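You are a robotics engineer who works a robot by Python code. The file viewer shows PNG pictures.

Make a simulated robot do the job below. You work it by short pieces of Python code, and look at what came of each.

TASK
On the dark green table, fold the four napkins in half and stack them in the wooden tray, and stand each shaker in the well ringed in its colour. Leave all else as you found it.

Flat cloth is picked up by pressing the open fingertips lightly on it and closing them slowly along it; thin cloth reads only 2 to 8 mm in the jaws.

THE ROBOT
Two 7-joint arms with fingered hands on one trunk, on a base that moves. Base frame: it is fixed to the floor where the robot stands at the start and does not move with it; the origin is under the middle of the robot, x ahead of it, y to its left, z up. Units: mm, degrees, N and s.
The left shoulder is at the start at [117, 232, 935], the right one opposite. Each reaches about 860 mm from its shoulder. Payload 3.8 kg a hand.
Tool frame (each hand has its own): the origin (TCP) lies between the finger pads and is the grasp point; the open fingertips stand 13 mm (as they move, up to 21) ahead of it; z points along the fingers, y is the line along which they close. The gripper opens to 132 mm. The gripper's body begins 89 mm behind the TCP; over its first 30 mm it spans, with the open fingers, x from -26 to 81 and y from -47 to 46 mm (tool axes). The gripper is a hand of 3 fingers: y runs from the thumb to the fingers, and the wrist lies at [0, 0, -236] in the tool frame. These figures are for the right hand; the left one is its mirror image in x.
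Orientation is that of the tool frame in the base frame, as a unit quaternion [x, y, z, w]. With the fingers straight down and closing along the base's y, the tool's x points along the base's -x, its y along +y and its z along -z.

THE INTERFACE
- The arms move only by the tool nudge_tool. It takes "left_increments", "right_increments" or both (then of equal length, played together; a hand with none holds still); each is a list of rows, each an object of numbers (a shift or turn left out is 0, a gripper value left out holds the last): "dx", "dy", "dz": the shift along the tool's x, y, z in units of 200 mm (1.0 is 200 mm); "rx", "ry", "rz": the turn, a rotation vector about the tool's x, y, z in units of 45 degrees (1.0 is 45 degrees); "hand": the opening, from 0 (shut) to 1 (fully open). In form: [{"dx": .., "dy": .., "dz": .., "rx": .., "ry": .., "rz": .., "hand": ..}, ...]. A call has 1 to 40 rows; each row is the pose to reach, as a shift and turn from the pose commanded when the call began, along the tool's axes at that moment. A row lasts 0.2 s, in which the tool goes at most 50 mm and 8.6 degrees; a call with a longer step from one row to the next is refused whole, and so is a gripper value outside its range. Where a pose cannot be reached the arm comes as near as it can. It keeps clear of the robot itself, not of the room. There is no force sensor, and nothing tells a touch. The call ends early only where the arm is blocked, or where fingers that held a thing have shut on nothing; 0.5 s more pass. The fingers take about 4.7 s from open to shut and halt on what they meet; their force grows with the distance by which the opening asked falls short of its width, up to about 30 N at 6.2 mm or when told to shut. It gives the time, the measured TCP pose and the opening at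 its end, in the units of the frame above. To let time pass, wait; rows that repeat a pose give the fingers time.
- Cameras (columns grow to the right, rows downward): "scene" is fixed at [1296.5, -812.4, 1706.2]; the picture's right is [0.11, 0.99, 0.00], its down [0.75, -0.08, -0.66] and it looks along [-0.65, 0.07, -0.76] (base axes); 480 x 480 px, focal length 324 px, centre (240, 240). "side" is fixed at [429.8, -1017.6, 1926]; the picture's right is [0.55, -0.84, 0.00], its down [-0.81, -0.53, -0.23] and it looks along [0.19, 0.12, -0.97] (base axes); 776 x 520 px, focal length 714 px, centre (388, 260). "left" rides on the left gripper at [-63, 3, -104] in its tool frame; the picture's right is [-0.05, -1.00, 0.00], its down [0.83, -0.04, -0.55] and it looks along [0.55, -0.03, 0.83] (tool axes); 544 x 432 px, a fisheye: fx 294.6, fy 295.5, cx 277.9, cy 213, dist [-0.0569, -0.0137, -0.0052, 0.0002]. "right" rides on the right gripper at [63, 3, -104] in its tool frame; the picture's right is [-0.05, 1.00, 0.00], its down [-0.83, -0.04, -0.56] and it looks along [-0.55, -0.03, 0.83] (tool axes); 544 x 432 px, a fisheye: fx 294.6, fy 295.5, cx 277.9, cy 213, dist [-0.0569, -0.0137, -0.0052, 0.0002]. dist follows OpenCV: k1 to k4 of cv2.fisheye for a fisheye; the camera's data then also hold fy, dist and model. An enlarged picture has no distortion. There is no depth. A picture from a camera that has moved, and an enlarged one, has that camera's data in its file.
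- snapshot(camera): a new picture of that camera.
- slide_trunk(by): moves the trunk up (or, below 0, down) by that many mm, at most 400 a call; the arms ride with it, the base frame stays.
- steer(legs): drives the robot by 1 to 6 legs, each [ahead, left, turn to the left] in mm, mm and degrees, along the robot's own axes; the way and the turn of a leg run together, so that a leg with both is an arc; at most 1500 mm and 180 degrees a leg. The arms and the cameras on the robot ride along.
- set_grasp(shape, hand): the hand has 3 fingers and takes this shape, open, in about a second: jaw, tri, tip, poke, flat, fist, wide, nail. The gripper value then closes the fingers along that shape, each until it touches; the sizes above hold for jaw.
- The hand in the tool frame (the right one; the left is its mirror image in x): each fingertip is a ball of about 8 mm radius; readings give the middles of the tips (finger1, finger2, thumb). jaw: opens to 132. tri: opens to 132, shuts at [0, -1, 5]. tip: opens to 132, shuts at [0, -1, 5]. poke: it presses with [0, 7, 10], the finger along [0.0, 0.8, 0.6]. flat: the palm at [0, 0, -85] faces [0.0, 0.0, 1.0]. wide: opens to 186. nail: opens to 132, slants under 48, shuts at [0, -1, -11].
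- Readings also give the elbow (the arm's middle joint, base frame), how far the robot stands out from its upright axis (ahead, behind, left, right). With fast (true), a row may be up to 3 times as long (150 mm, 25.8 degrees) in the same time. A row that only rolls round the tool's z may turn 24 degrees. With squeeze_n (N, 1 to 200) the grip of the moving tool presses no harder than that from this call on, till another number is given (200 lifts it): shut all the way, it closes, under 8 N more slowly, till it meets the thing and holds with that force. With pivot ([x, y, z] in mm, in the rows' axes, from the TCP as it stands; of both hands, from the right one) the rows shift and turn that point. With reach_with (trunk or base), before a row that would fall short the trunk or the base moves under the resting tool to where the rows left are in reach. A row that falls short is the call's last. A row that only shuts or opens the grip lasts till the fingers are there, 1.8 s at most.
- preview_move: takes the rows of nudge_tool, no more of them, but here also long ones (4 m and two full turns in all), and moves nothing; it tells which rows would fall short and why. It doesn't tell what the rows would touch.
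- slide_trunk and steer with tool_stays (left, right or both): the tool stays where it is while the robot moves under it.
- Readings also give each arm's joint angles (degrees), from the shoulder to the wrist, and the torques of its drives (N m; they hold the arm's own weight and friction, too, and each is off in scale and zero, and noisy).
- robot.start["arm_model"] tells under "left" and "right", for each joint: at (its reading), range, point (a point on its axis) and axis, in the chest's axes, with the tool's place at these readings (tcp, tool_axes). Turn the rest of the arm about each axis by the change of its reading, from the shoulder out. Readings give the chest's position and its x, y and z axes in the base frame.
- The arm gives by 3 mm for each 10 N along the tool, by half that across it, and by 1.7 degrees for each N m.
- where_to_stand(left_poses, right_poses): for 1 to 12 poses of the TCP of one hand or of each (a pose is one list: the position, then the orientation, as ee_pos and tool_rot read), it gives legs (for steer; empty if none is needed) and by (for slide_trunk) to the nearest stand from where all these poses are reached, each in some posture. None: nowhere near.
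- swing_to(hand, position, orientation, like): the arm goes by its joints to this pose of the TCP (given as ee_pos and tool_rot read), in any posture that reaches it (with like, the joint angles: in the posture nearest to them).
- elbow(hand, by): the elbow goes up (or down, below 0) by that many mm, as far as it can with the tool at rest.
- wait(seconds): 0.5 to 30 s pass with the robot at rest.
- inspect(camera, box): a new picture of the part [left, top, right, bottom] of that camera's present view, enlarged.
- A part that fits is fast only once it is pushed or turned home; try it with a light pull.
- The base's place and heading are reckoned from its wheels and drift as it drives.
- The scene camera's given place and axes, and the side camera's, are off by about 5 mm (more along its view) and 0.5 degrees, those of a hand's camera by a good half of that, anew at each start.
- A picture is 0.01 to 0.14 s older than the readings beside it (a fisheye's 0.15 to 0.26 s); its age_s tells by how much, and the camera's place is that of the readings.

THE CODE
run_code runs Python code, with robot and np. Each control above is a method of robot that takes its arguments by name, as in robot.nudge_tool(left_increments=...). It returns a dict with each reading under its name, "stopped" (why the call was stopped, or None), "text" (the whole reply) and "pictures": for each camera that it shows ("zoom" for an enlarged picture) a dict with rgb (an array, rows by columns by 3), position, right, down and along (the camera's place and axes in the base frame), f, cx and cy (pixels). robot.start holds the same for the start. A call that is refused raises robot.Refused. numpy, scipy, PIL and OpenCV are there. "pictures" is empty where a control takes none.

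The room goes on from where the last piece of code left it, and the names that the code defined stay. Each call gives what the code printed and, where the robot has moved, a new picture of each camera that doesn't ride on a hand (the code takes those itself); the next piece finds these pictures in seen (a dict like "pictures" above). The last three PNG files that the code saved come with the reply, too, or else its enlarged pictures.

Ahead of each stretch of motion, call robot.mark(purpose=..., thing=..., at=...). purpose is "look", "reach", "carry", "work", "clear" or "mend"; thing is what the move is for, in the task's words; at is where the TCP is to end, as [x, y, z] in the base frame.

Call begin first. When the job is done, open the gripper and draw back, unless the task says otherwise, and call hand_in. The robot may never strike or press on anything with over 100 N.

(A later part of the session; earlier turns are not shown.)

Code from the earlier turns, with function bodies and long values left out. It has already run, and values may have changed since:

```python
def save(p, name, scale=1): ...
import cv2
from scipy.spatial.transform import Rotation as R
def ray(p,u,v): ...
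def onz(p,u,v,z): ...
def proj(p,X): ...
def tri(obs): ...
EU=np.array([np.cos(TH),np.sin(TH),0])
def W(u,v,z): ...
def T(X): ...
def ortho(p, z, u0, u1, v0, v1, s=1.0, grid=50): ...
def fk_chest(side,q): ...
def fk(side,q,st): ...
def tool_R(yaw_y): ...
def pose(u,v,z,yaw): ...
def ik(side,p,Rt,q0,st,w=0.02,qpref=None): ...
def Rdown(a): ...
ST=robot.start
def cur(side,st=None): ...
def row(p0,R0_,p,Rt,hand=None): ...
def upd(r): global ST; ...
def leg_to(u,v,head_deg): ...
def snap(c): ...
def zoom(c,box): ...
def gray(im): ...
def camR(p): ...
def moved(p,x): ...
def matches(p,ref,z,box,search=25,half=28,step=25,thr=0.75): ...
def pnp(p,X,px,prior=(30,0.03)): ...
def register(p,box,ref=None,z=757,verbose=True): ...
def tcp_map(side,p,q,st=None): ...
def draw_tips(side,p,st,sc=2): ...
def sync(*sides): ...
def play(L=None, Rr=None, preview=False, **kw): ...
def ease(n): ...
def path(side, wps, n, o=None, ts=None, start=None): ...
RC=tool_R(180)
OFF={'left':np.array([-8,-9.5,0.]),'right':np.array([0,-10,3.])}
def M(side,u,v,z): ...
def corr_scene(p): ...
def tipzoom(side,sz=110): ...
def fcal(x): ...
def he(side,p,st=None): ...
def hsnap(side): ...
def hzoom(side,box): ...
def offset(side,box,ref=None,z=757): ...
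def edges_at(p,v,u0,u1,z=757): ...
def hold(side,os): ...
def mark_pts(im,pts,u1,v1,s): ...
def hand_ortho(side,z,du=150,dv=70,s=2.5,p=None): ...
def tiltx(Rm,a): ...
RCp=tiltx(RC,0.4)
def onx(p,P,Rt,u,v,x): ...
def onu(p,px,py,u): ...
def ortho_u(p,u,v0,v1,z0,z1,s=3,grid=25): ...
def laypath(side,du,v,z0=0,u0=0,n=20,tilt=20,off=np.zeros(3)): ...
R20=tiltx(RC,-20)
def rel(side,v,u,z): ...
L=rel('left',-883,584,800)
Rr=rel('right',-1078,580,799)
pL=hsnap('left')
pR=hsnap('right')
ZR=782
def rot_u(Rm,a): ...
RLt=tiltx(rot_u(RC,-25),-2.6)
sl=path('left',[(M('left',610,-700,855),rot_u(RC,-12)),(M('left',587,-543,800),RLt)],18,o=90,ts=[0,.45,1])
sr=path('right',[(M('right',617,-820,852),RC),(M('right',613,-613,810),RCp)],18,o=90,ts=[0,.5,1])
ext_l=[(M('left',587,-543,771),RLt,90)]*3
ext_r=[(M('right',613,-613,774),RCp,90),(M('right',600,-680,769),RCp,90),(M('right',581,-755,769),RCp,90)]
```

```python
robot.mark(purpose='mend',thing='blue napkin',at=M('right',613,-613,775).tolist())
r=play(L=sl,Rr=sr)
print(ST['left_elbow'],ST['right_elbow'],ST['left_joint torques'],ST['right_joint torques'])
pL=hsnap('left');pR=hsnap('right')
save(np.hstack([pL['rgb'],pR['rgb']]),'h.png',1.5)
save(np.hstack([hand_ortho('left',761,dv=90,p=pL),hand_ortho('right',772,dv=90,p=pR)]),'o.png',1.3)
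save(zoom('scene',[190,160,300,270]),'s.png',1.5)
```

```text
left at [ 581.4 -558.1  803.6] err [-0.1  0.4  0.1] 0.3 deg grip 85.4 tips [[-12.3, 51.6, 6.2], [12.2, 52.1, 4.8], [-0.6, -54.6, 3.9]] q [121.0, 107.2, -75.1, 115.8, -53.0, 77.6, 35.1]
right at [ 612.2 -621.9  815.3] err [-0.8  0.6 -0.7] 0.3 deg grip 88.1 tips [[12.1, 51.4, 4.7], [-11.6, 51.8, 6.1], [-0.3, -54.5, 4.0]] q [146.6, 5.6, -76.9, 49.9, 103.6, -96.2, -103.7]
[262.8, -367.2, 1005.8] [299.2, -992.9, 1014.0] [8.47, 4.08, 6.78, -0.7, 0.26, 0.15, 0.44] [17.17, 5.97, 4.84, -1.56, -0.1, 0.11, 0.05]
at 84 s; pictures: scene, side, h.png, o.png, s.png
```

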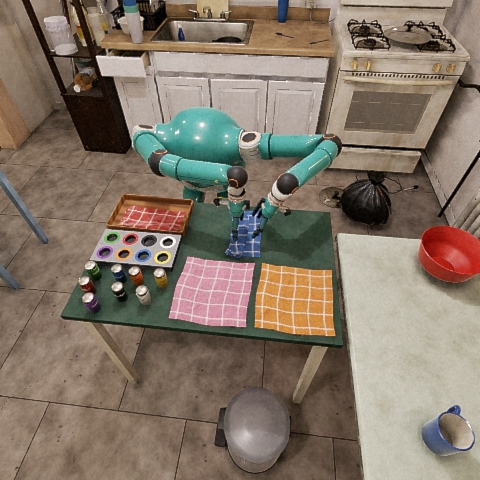

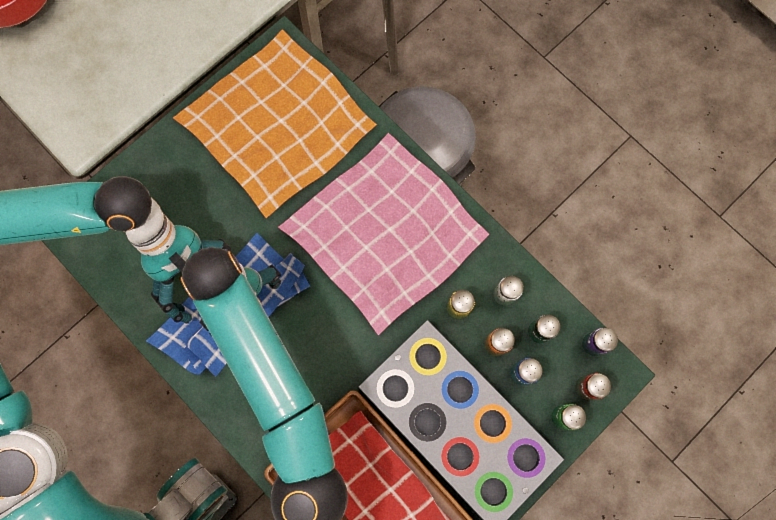

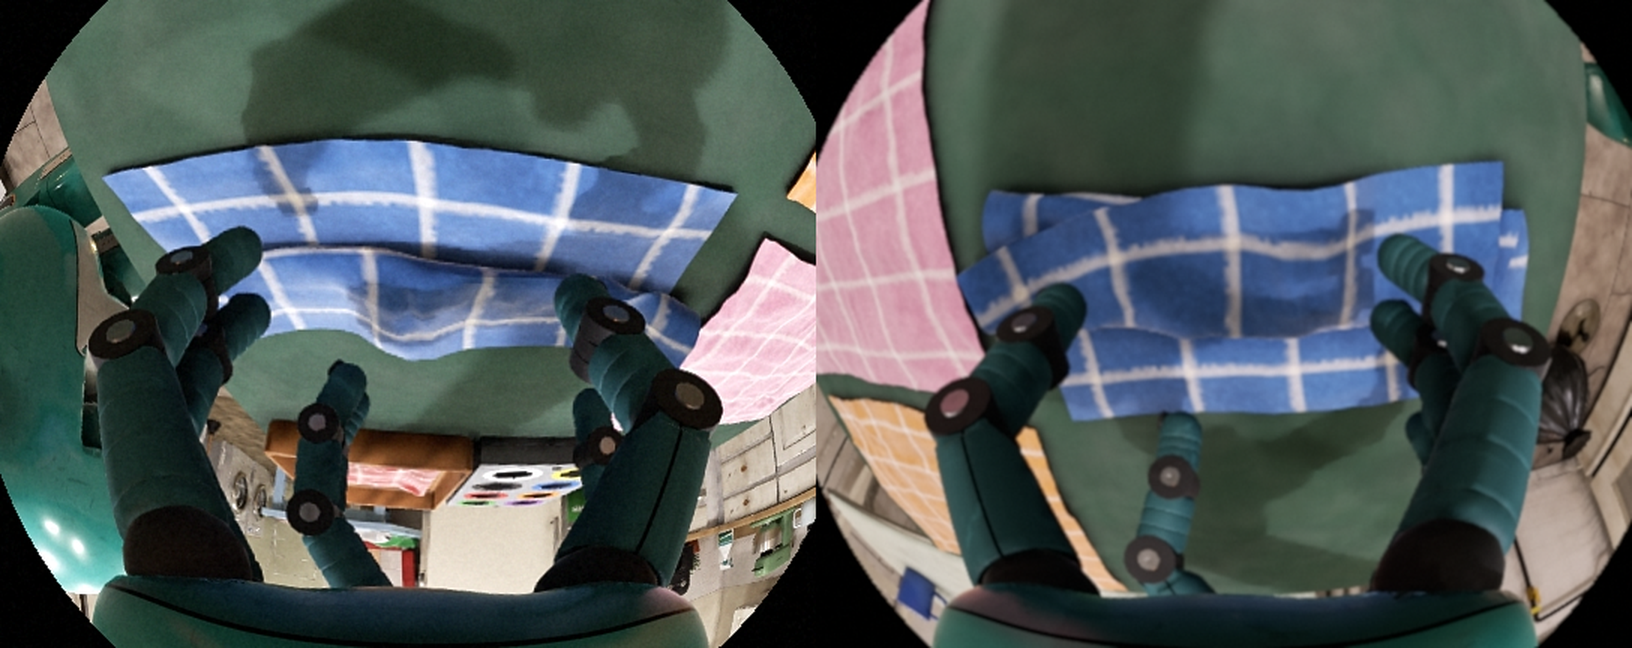

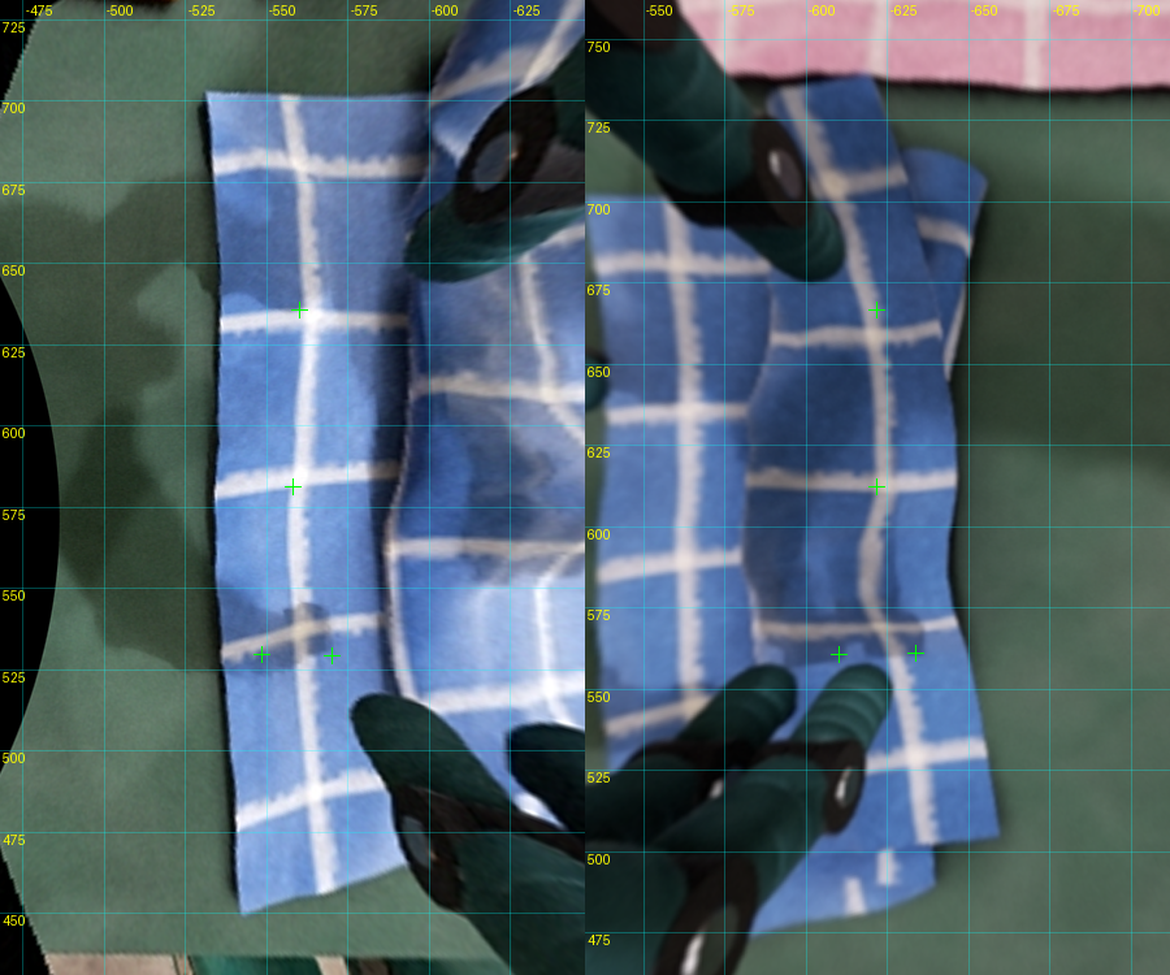

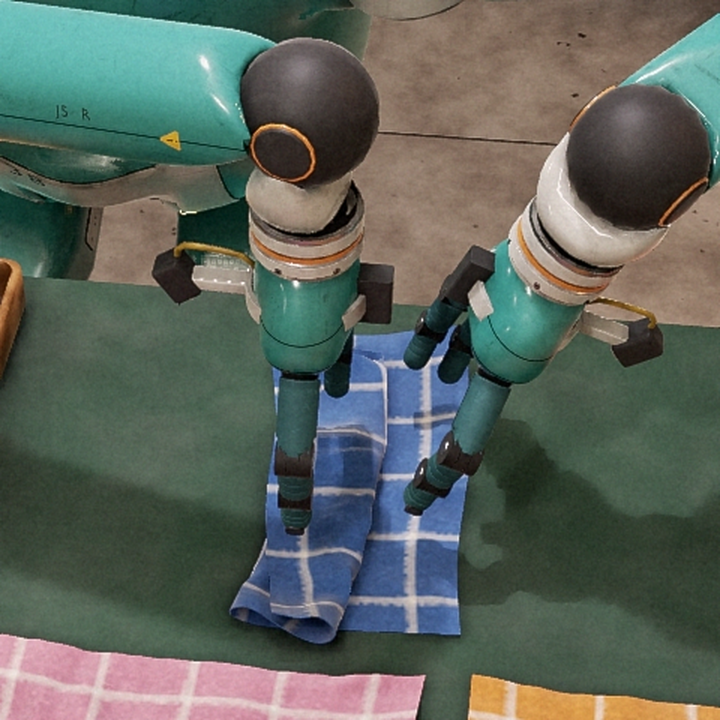

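```python
r=play(L=path('left',[(W(581.5,-560,773.3),RLt)],6),Rr=path('right',[(W(613,-622,781),RCp)],6))
print(ST['left_joint torques'],ST['right_joint torques'])
save(np.hstack([snap('left')['rgb'],snap('right')['rgb']]),'h.png',1.5)
save(zoom('left',[180,190,420,300]),'z.png',2)
```

```text
left at [ 582.1 -559.4  776.1] err [0.6 0.6 2.8] 0.2 deg grip 85.0 tips [[-12.2, 52.8, 4.4], [12.2, 52.1, 4.8], [-0.6, -54.6, 3.9]] q [117.9, 106.6, -76.5, 116.8, -54.7, 73.8, 34.0]
right at [ 612.6 -622.1  780.4] err [-0.4 -0.1 -0.6] 0.3 deg grip 88.1 tips [[12.1, 51.4, 4.7], [-11.6, 51.8, 6.1], [-0.3, -54.5, 4.0]] q [144.2, 6.0, -80.1, 53.0, 103.6, -92.2, -102.4]
[6.44, 3.96, 4.69, -0.16, -0.05, 0.3, 0.27] [17.12, 5.93, 4.98, -1.55, -0.09, 0.14, 0.07]
at 86 s; pictures: scene, side, h.png, z.png
```

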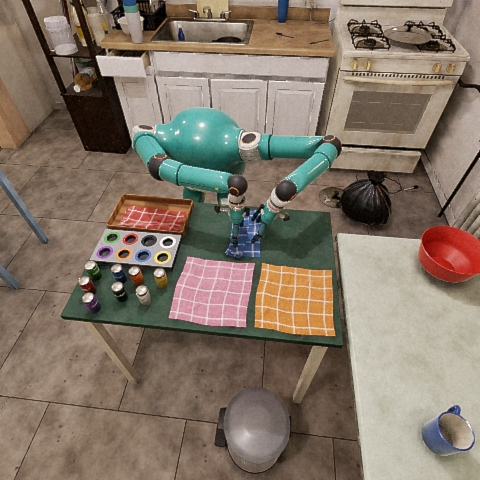

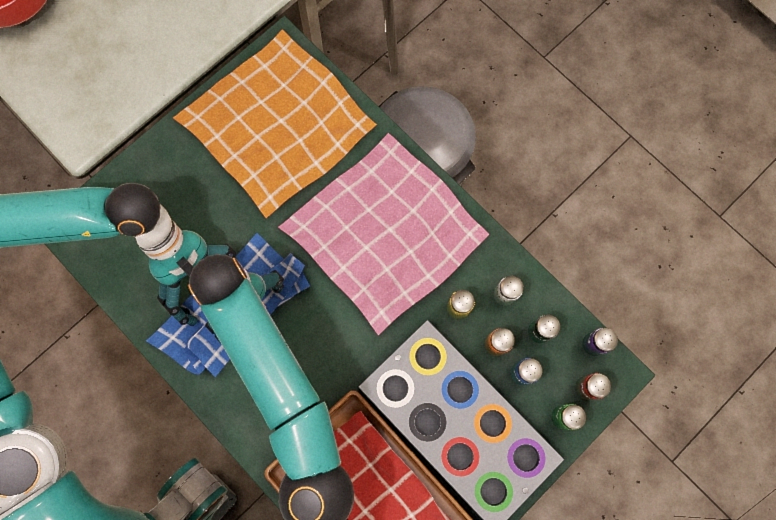

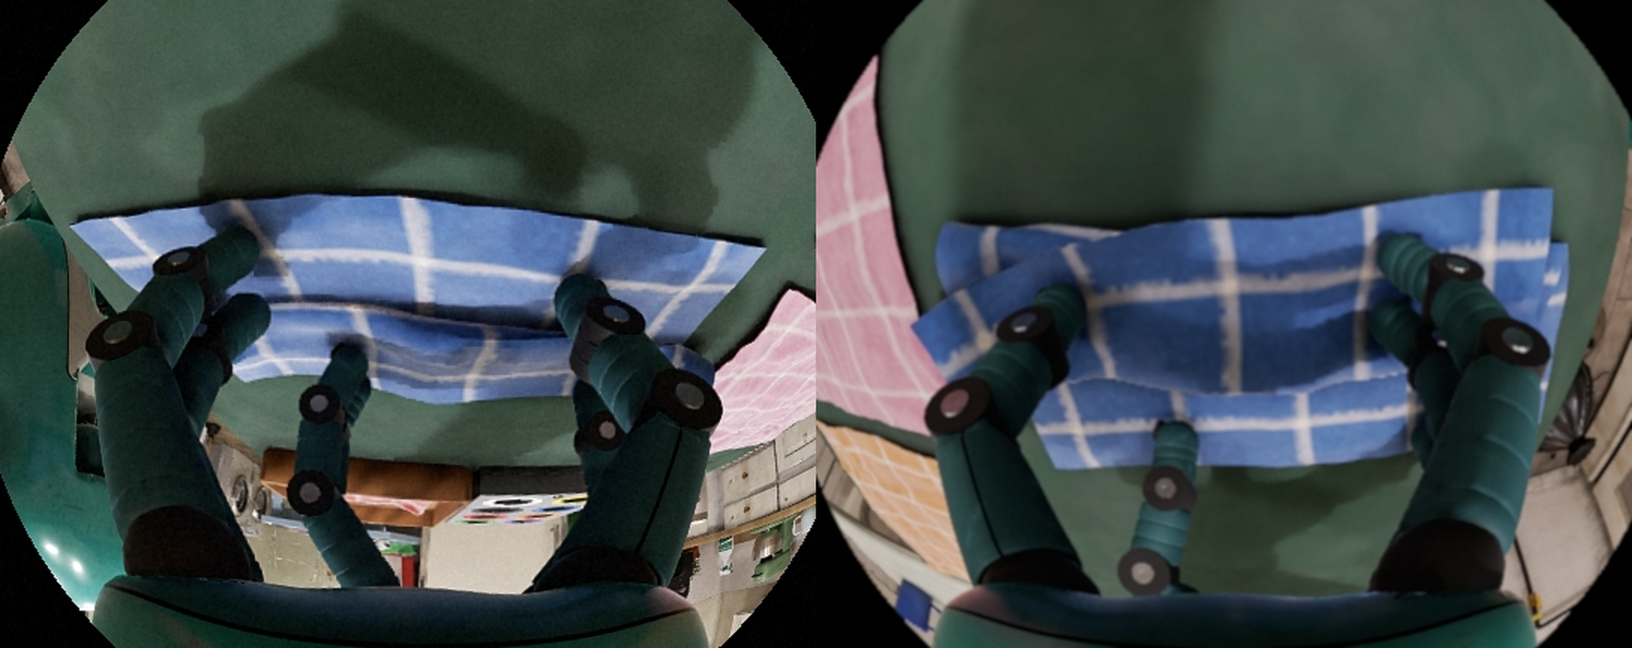

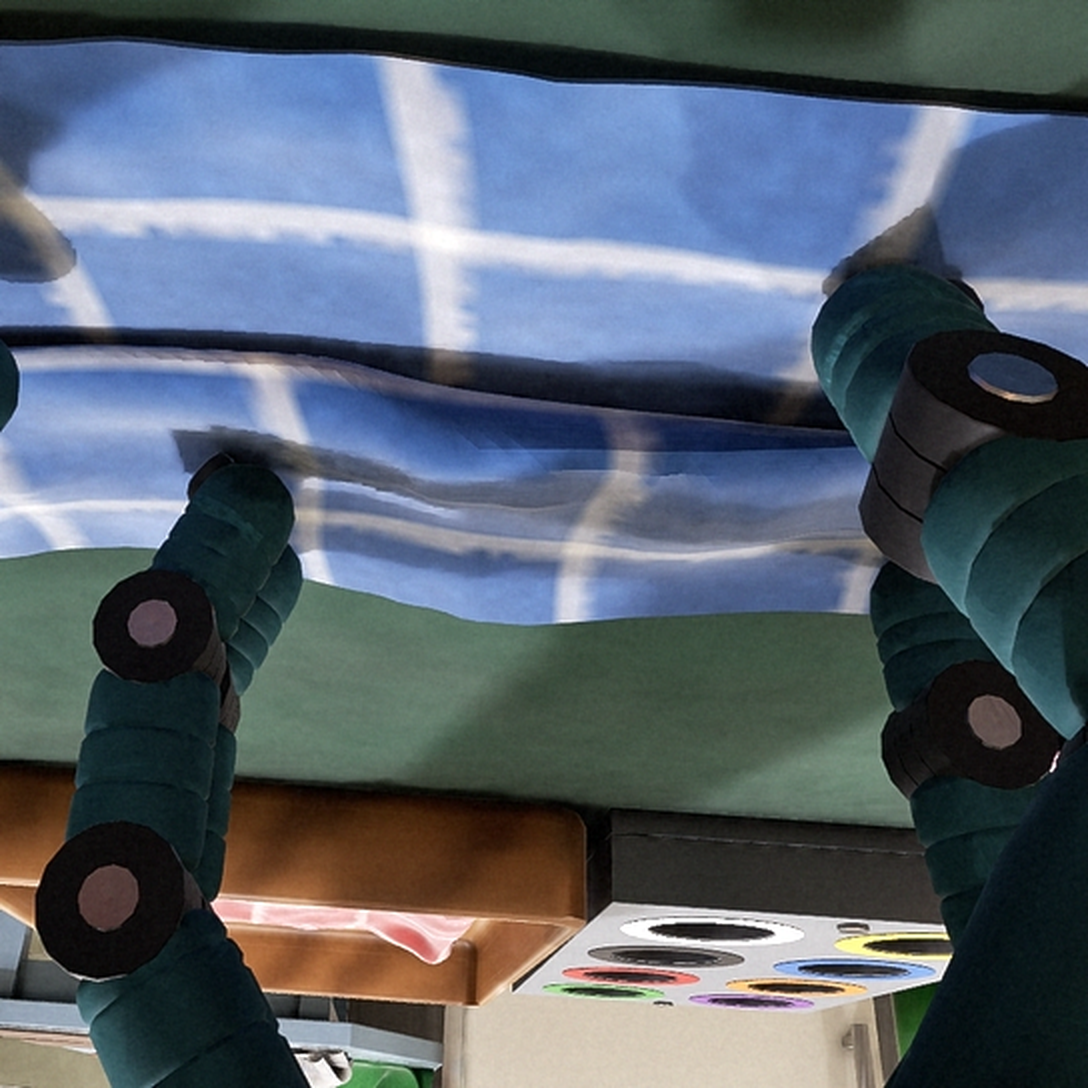

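```python
robot.mark(purpose='mend',thing='blue napkin',at=W(582,-762,775).tolist())
seq=[(W(613,-622,778.5),RCp,None),(W(613,-622.5,777),RCp,None)]
seq+=path('right',[(W(606,-652,775.3),RCp),(W(598,-687,775),RCp)],10,start=(seq[-1][0],RCp))
r=play(Rr=seq)
print(ST['left_joint torques'],ST['right_joint torques'])
save(np.hstack([snap('left')['rgb'],snap('right')['rgb']]),'h.png',1.5)
save(zoom('scene',[190,180,280,270]),'s.png',1.5)
```

```text
right at [ 597.5 -686.2  776.2] err [-0.5  0.8  1.2] 0.4 deg grip 90.1 tips [[11.9, 53.0, 5.0], [-12.0, 53.0, 5.1], [-0.3, -54.5, 4.0]] q [141.5, 20.4, -79.9, 76.7, 103.7, -90.1, -93.2]
[6.44, 5.02, 4.97, 0.46, -0.18, 0.28, 0.25] [15.17, 4.51, 4.45, -1.22, -0.08, -0.62, -0.12]
at 89 s; pictures: scene, side, h.png, s.png
```

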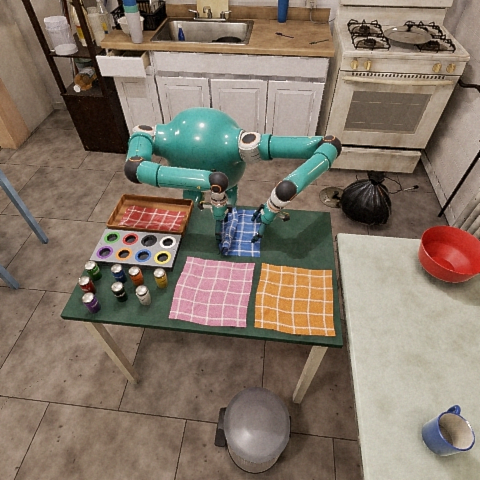

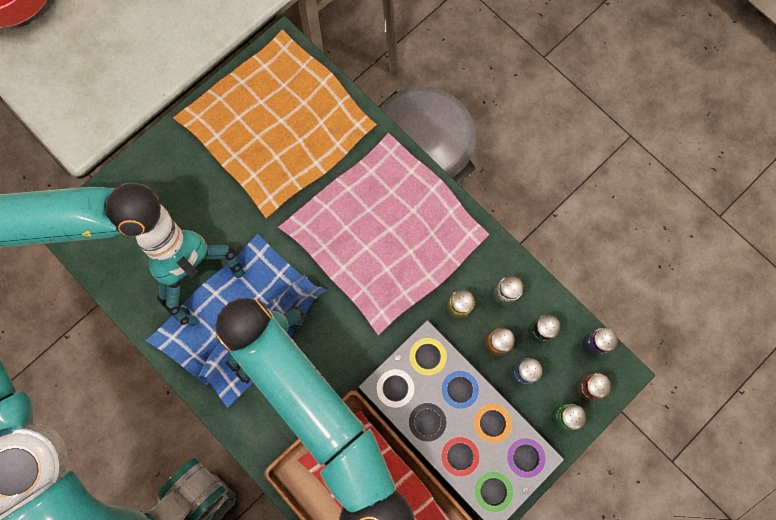

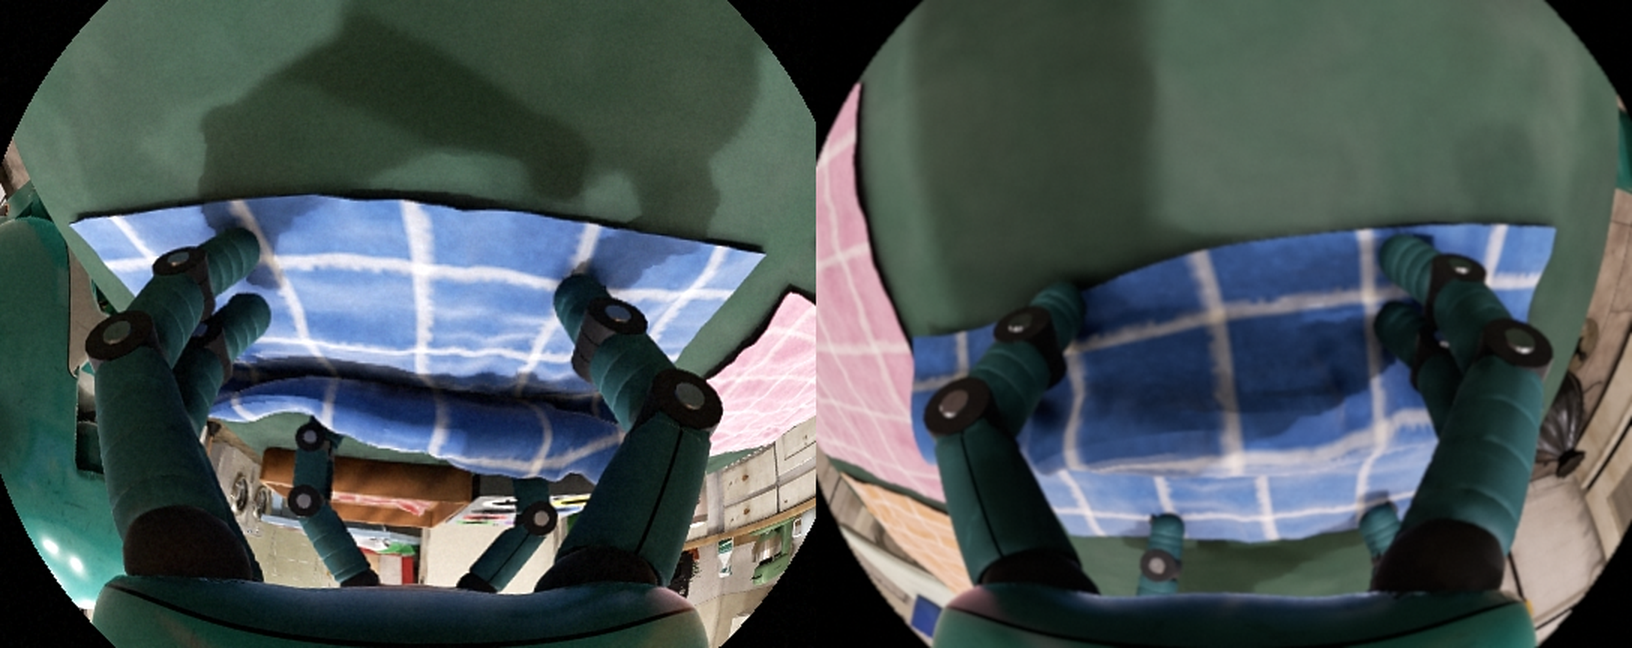

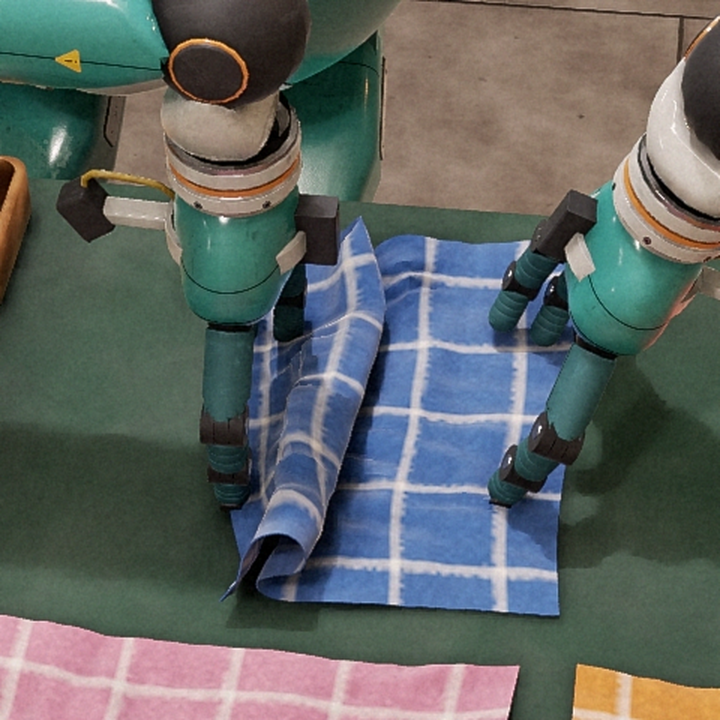

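```python
seq=[(W(598,-687,773.8),RC,None)]
seq+=path('right',[(W(581,-768,773.8),RC)],14,start=(seq[-1][0],RC))
r=play(Rr=seq)
print(ST['left_joint torques'],ST['right_joint torques'])
save(np.hstack([snap('left')['rgb'],snap('right')['rgb']]),'h.png',1.5)
save(zoom('scene',[180,180,280,280]),'s.png',1.5)
```

```text
right at [ 580.9 -765.7  776.2] err [-0.1  2.3  2.4] 0.6 deg grip 90.1 tips [[11.9, 53.0, 5.0], [-12.0, 53.0, 5.1], [-0.3, -54.5, 4.0]] q [138.3, 35.1, -78.7, 96.7, 103.8, -89.2, -88.4]
[6.65, 3.92, 4.58, 0.08, -0.24, 0.45, 0.24] [13.66, 4.03, 3.9, -0.71, -0.09, -0.97, -0.24]
at 92 s; pictures: scene, side, h.png, s.png
```

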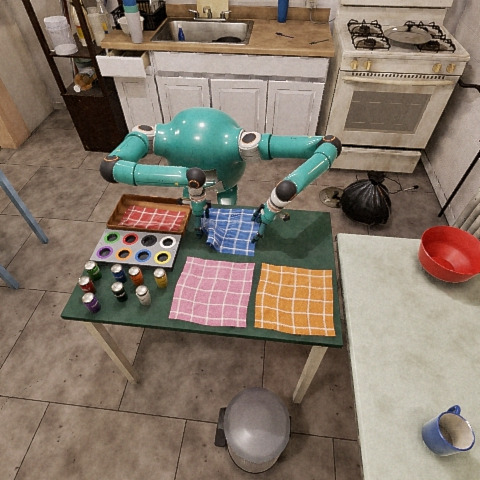

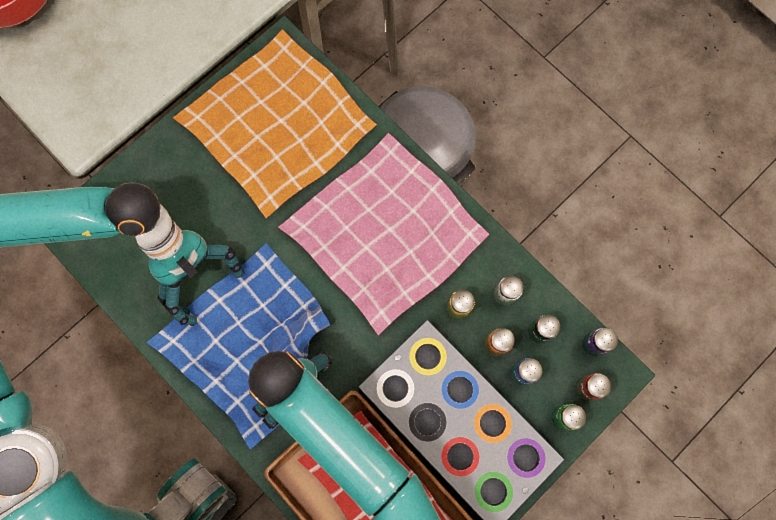

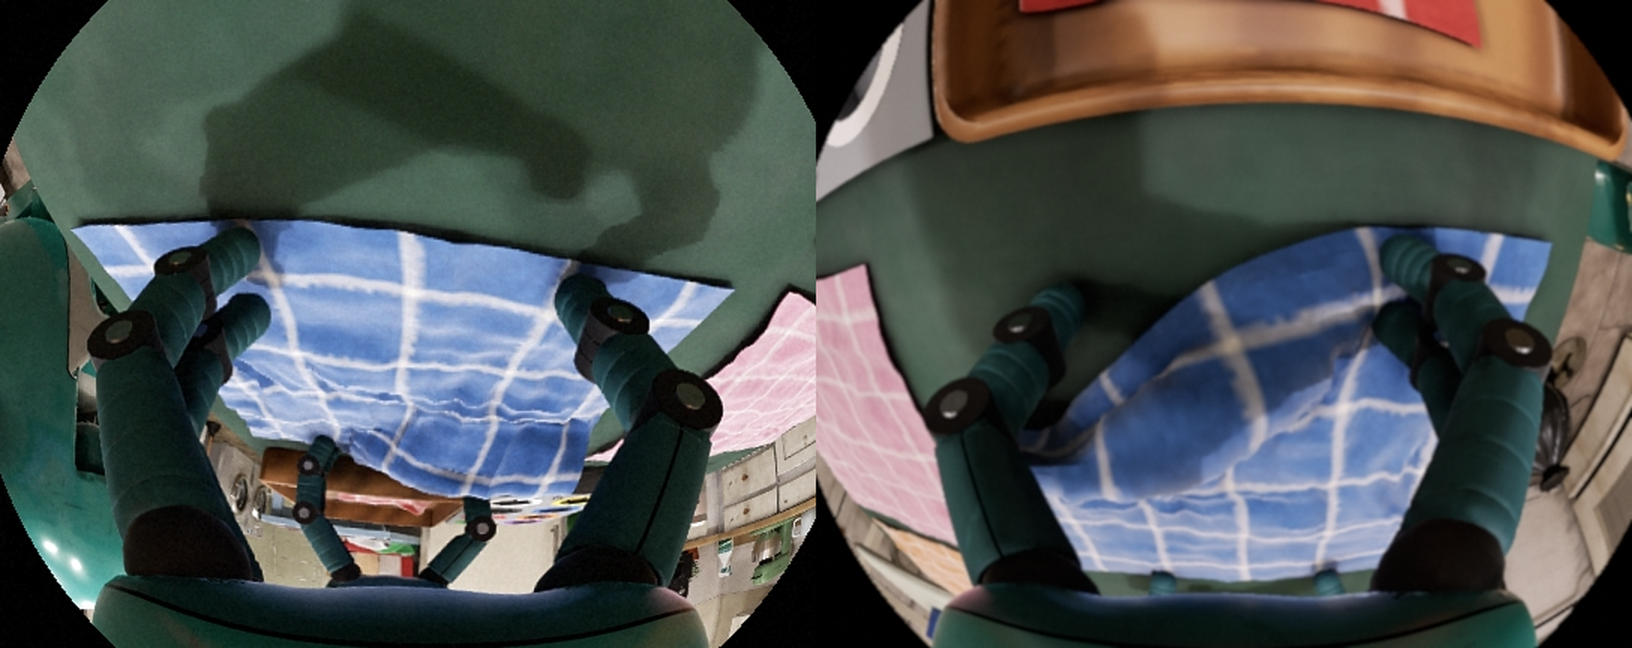

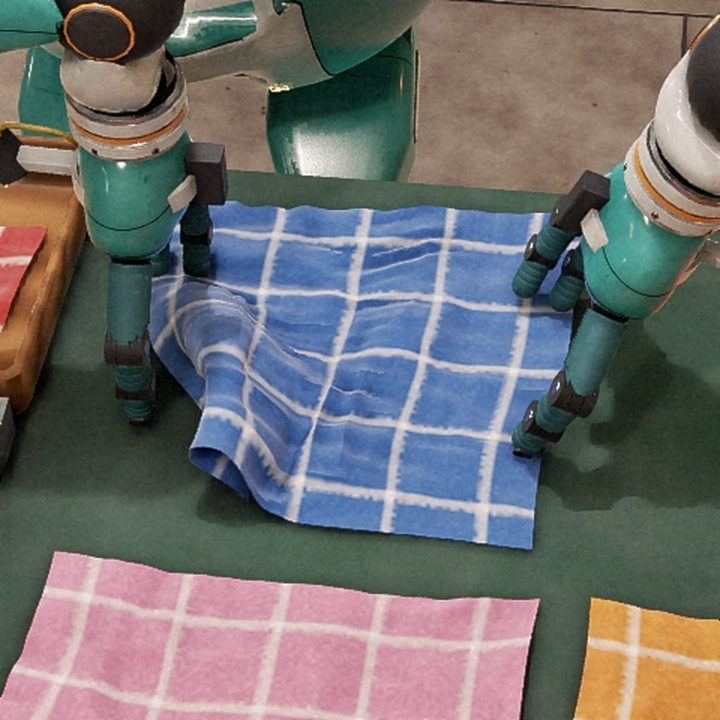

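```python
Db=zoom('side',[230,260,380,410]); Sb=corr_scene(zoom('scene',[190,205,250,265]))
save(np.hstack([ortho(Db,765,520,740,-800,-600,3.5,25),ortho(Sb,765,520,740,-800,-600,3.5,25)]),'o.png')
save(Sb,'s.png',2)
save(zoom('right',[100,200,280,350]),'z.png',1.6)
```

```text
at 92 s; pictures: o.png, s.png, z.png
```

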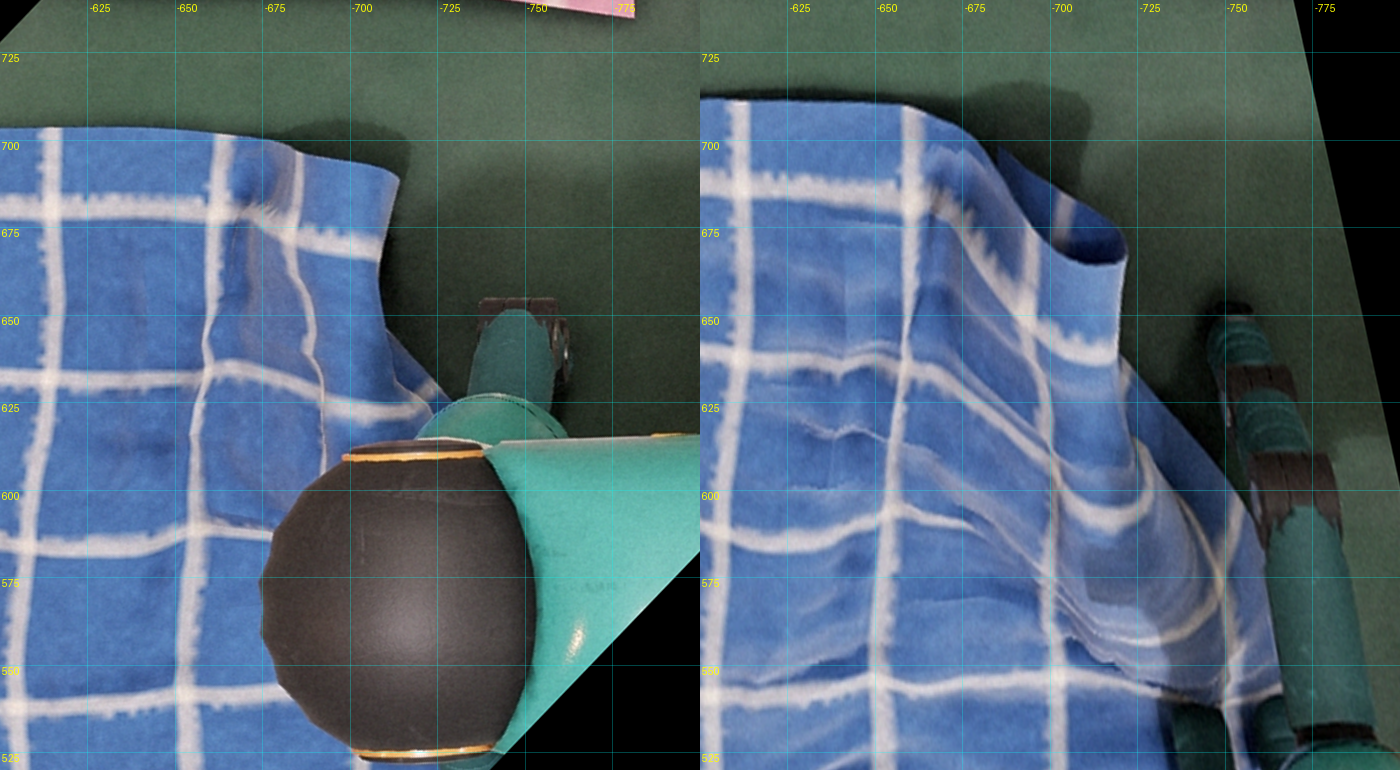

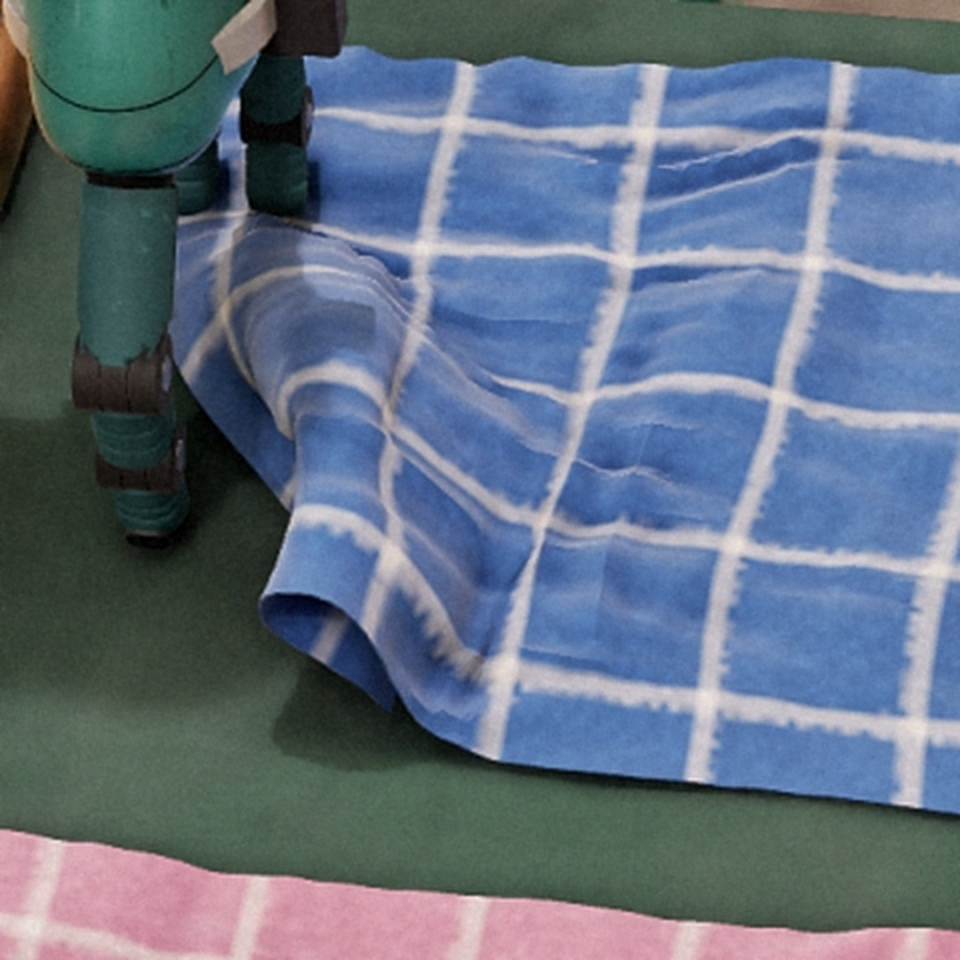

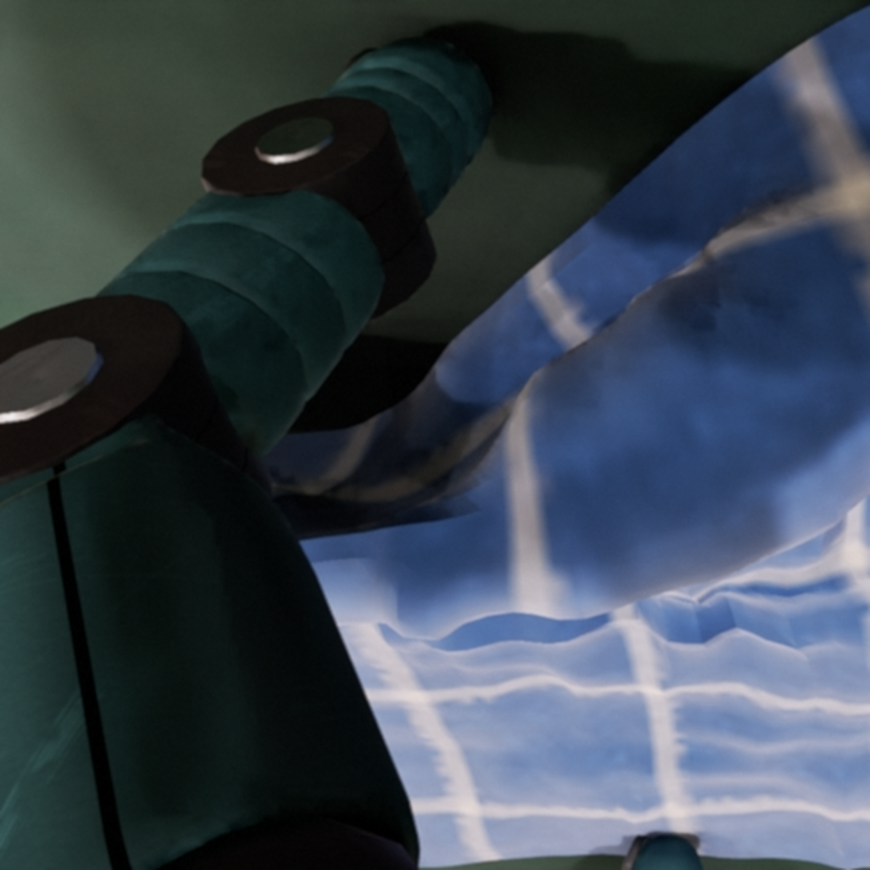

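```python
robot.mark(purpose='mend',thing='blue napkin',at=W(581,-766,774).tolist())
piv_t=np.array([0,53,5.]); piv=W(581,-767,774)+RC@piv_t
def pv(yaw,rx,dz=0):
    Rm=tiltx(tool_R(180+yaw),rx); return (piv-Rm@piv_t+W(0,0,dz),Rm,None)
seq=[pv(1,2),pv(5,4),pv(11,4.5),pv(17,4.5),pv(22,4),pv(24,3),pv(24,1),pv(24,-0.6),pv(23,-0.6)]+[pv(y,-0.6) for y in (21,18,15,12,9,6,3,0,-2)]
r=play(Rr=seq)
print(ST['left_joint torques'],ST['right_joint torques'])
save(np.hstack([snap('left')['rgb'],snap('right')['rgb']]),'h.png',1.5)
save(zoom('scene',[180,180,280,280]),'s.png',1.5)
```

```text
right at [ 581.5 -766.7  776.3] err [0.5 2.1 2.9] 0.6 deg grip 91.7 tips [[11.6, 54.3, 5.5], [-12.0, 53.0, 5.1], [-0.3, -54.5, 4.0]] q [139.0, 35.3, -79.3, 96.7, 104.2, -88.9, -87.1]
[7.04, 4.05, 4.83, -0.33, -0.12, 0.43, 0.22] [13.96, 3.33, 4.06, -1.56, 0.24, -0.68, 0.18]
at 96 s; pictures: scene, side, h.png, s.png
```

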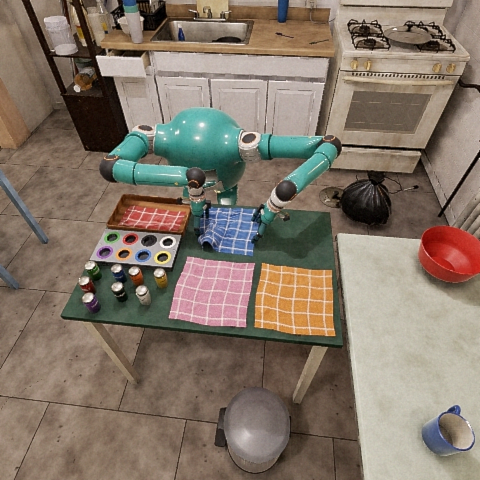

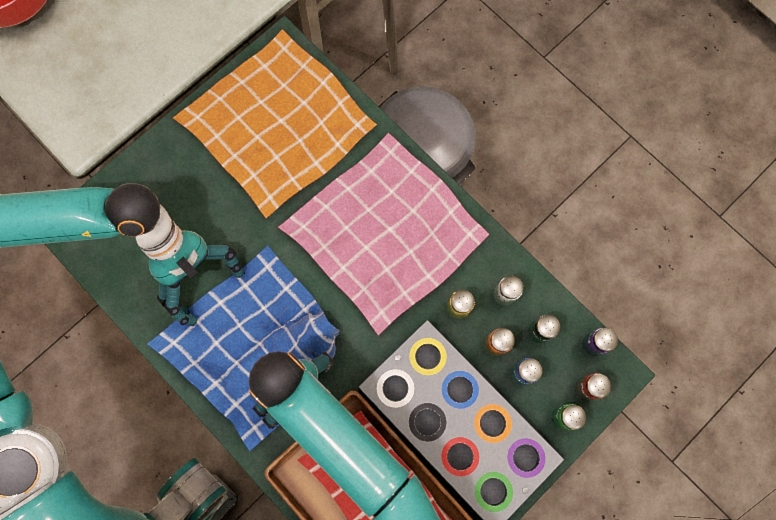

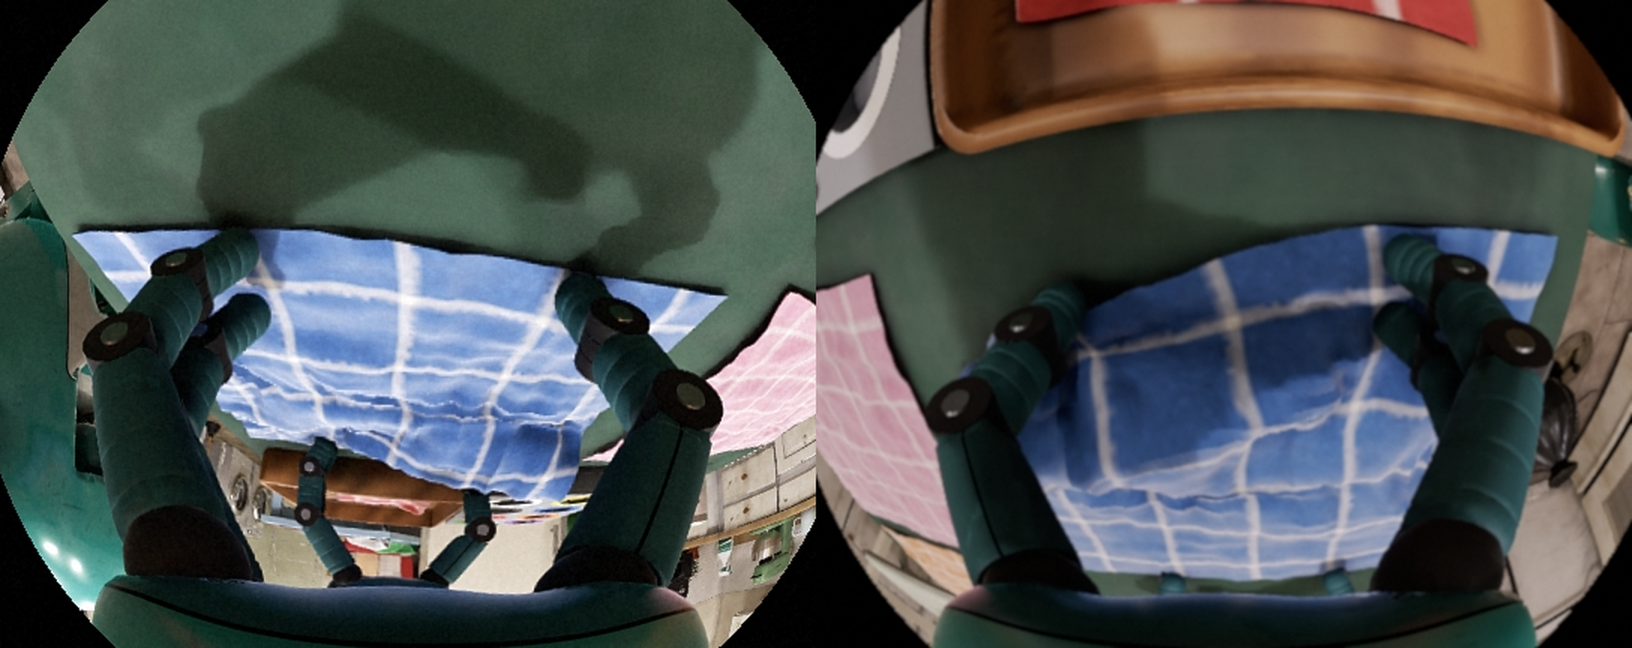

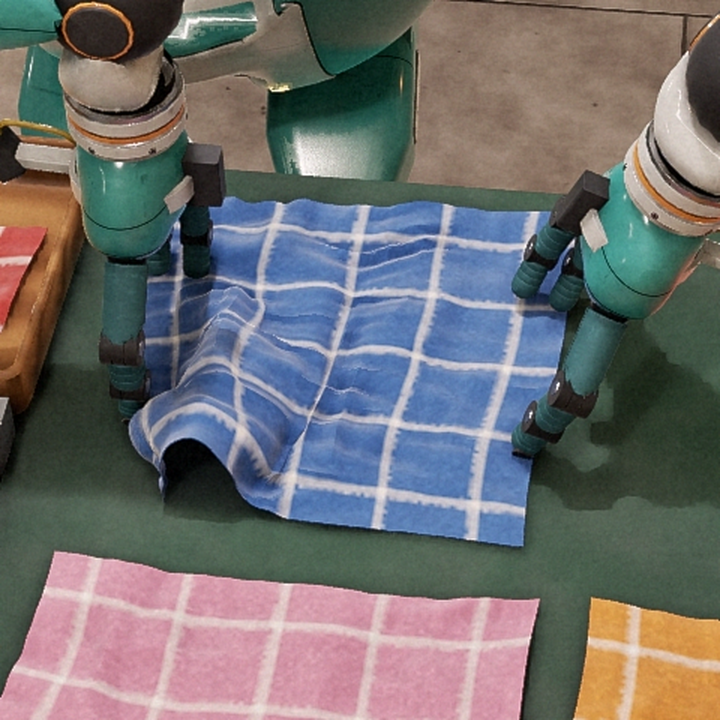

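```python
Db=zoom('side',[270,280,370,380]); Sb=corr_scene(zoom('scene',[190,215,235,260]))
save(np.hstack([ortho(Db,765,560,740,-800,-620,4,25),ortho(Sb,765,560,740,-800,-620,4,25)]),'o.png')
save(np.hstack([cv2.resize(Sb['rgb'],(780,780)),cv2.resize(Db['rgb'],(1164,780))]),'s.png')
save(zoom('right',[60,170,280,350]),'z.png',1.6)
```

```text
at 96 s; pictures: o.png, s.png, z.png
```

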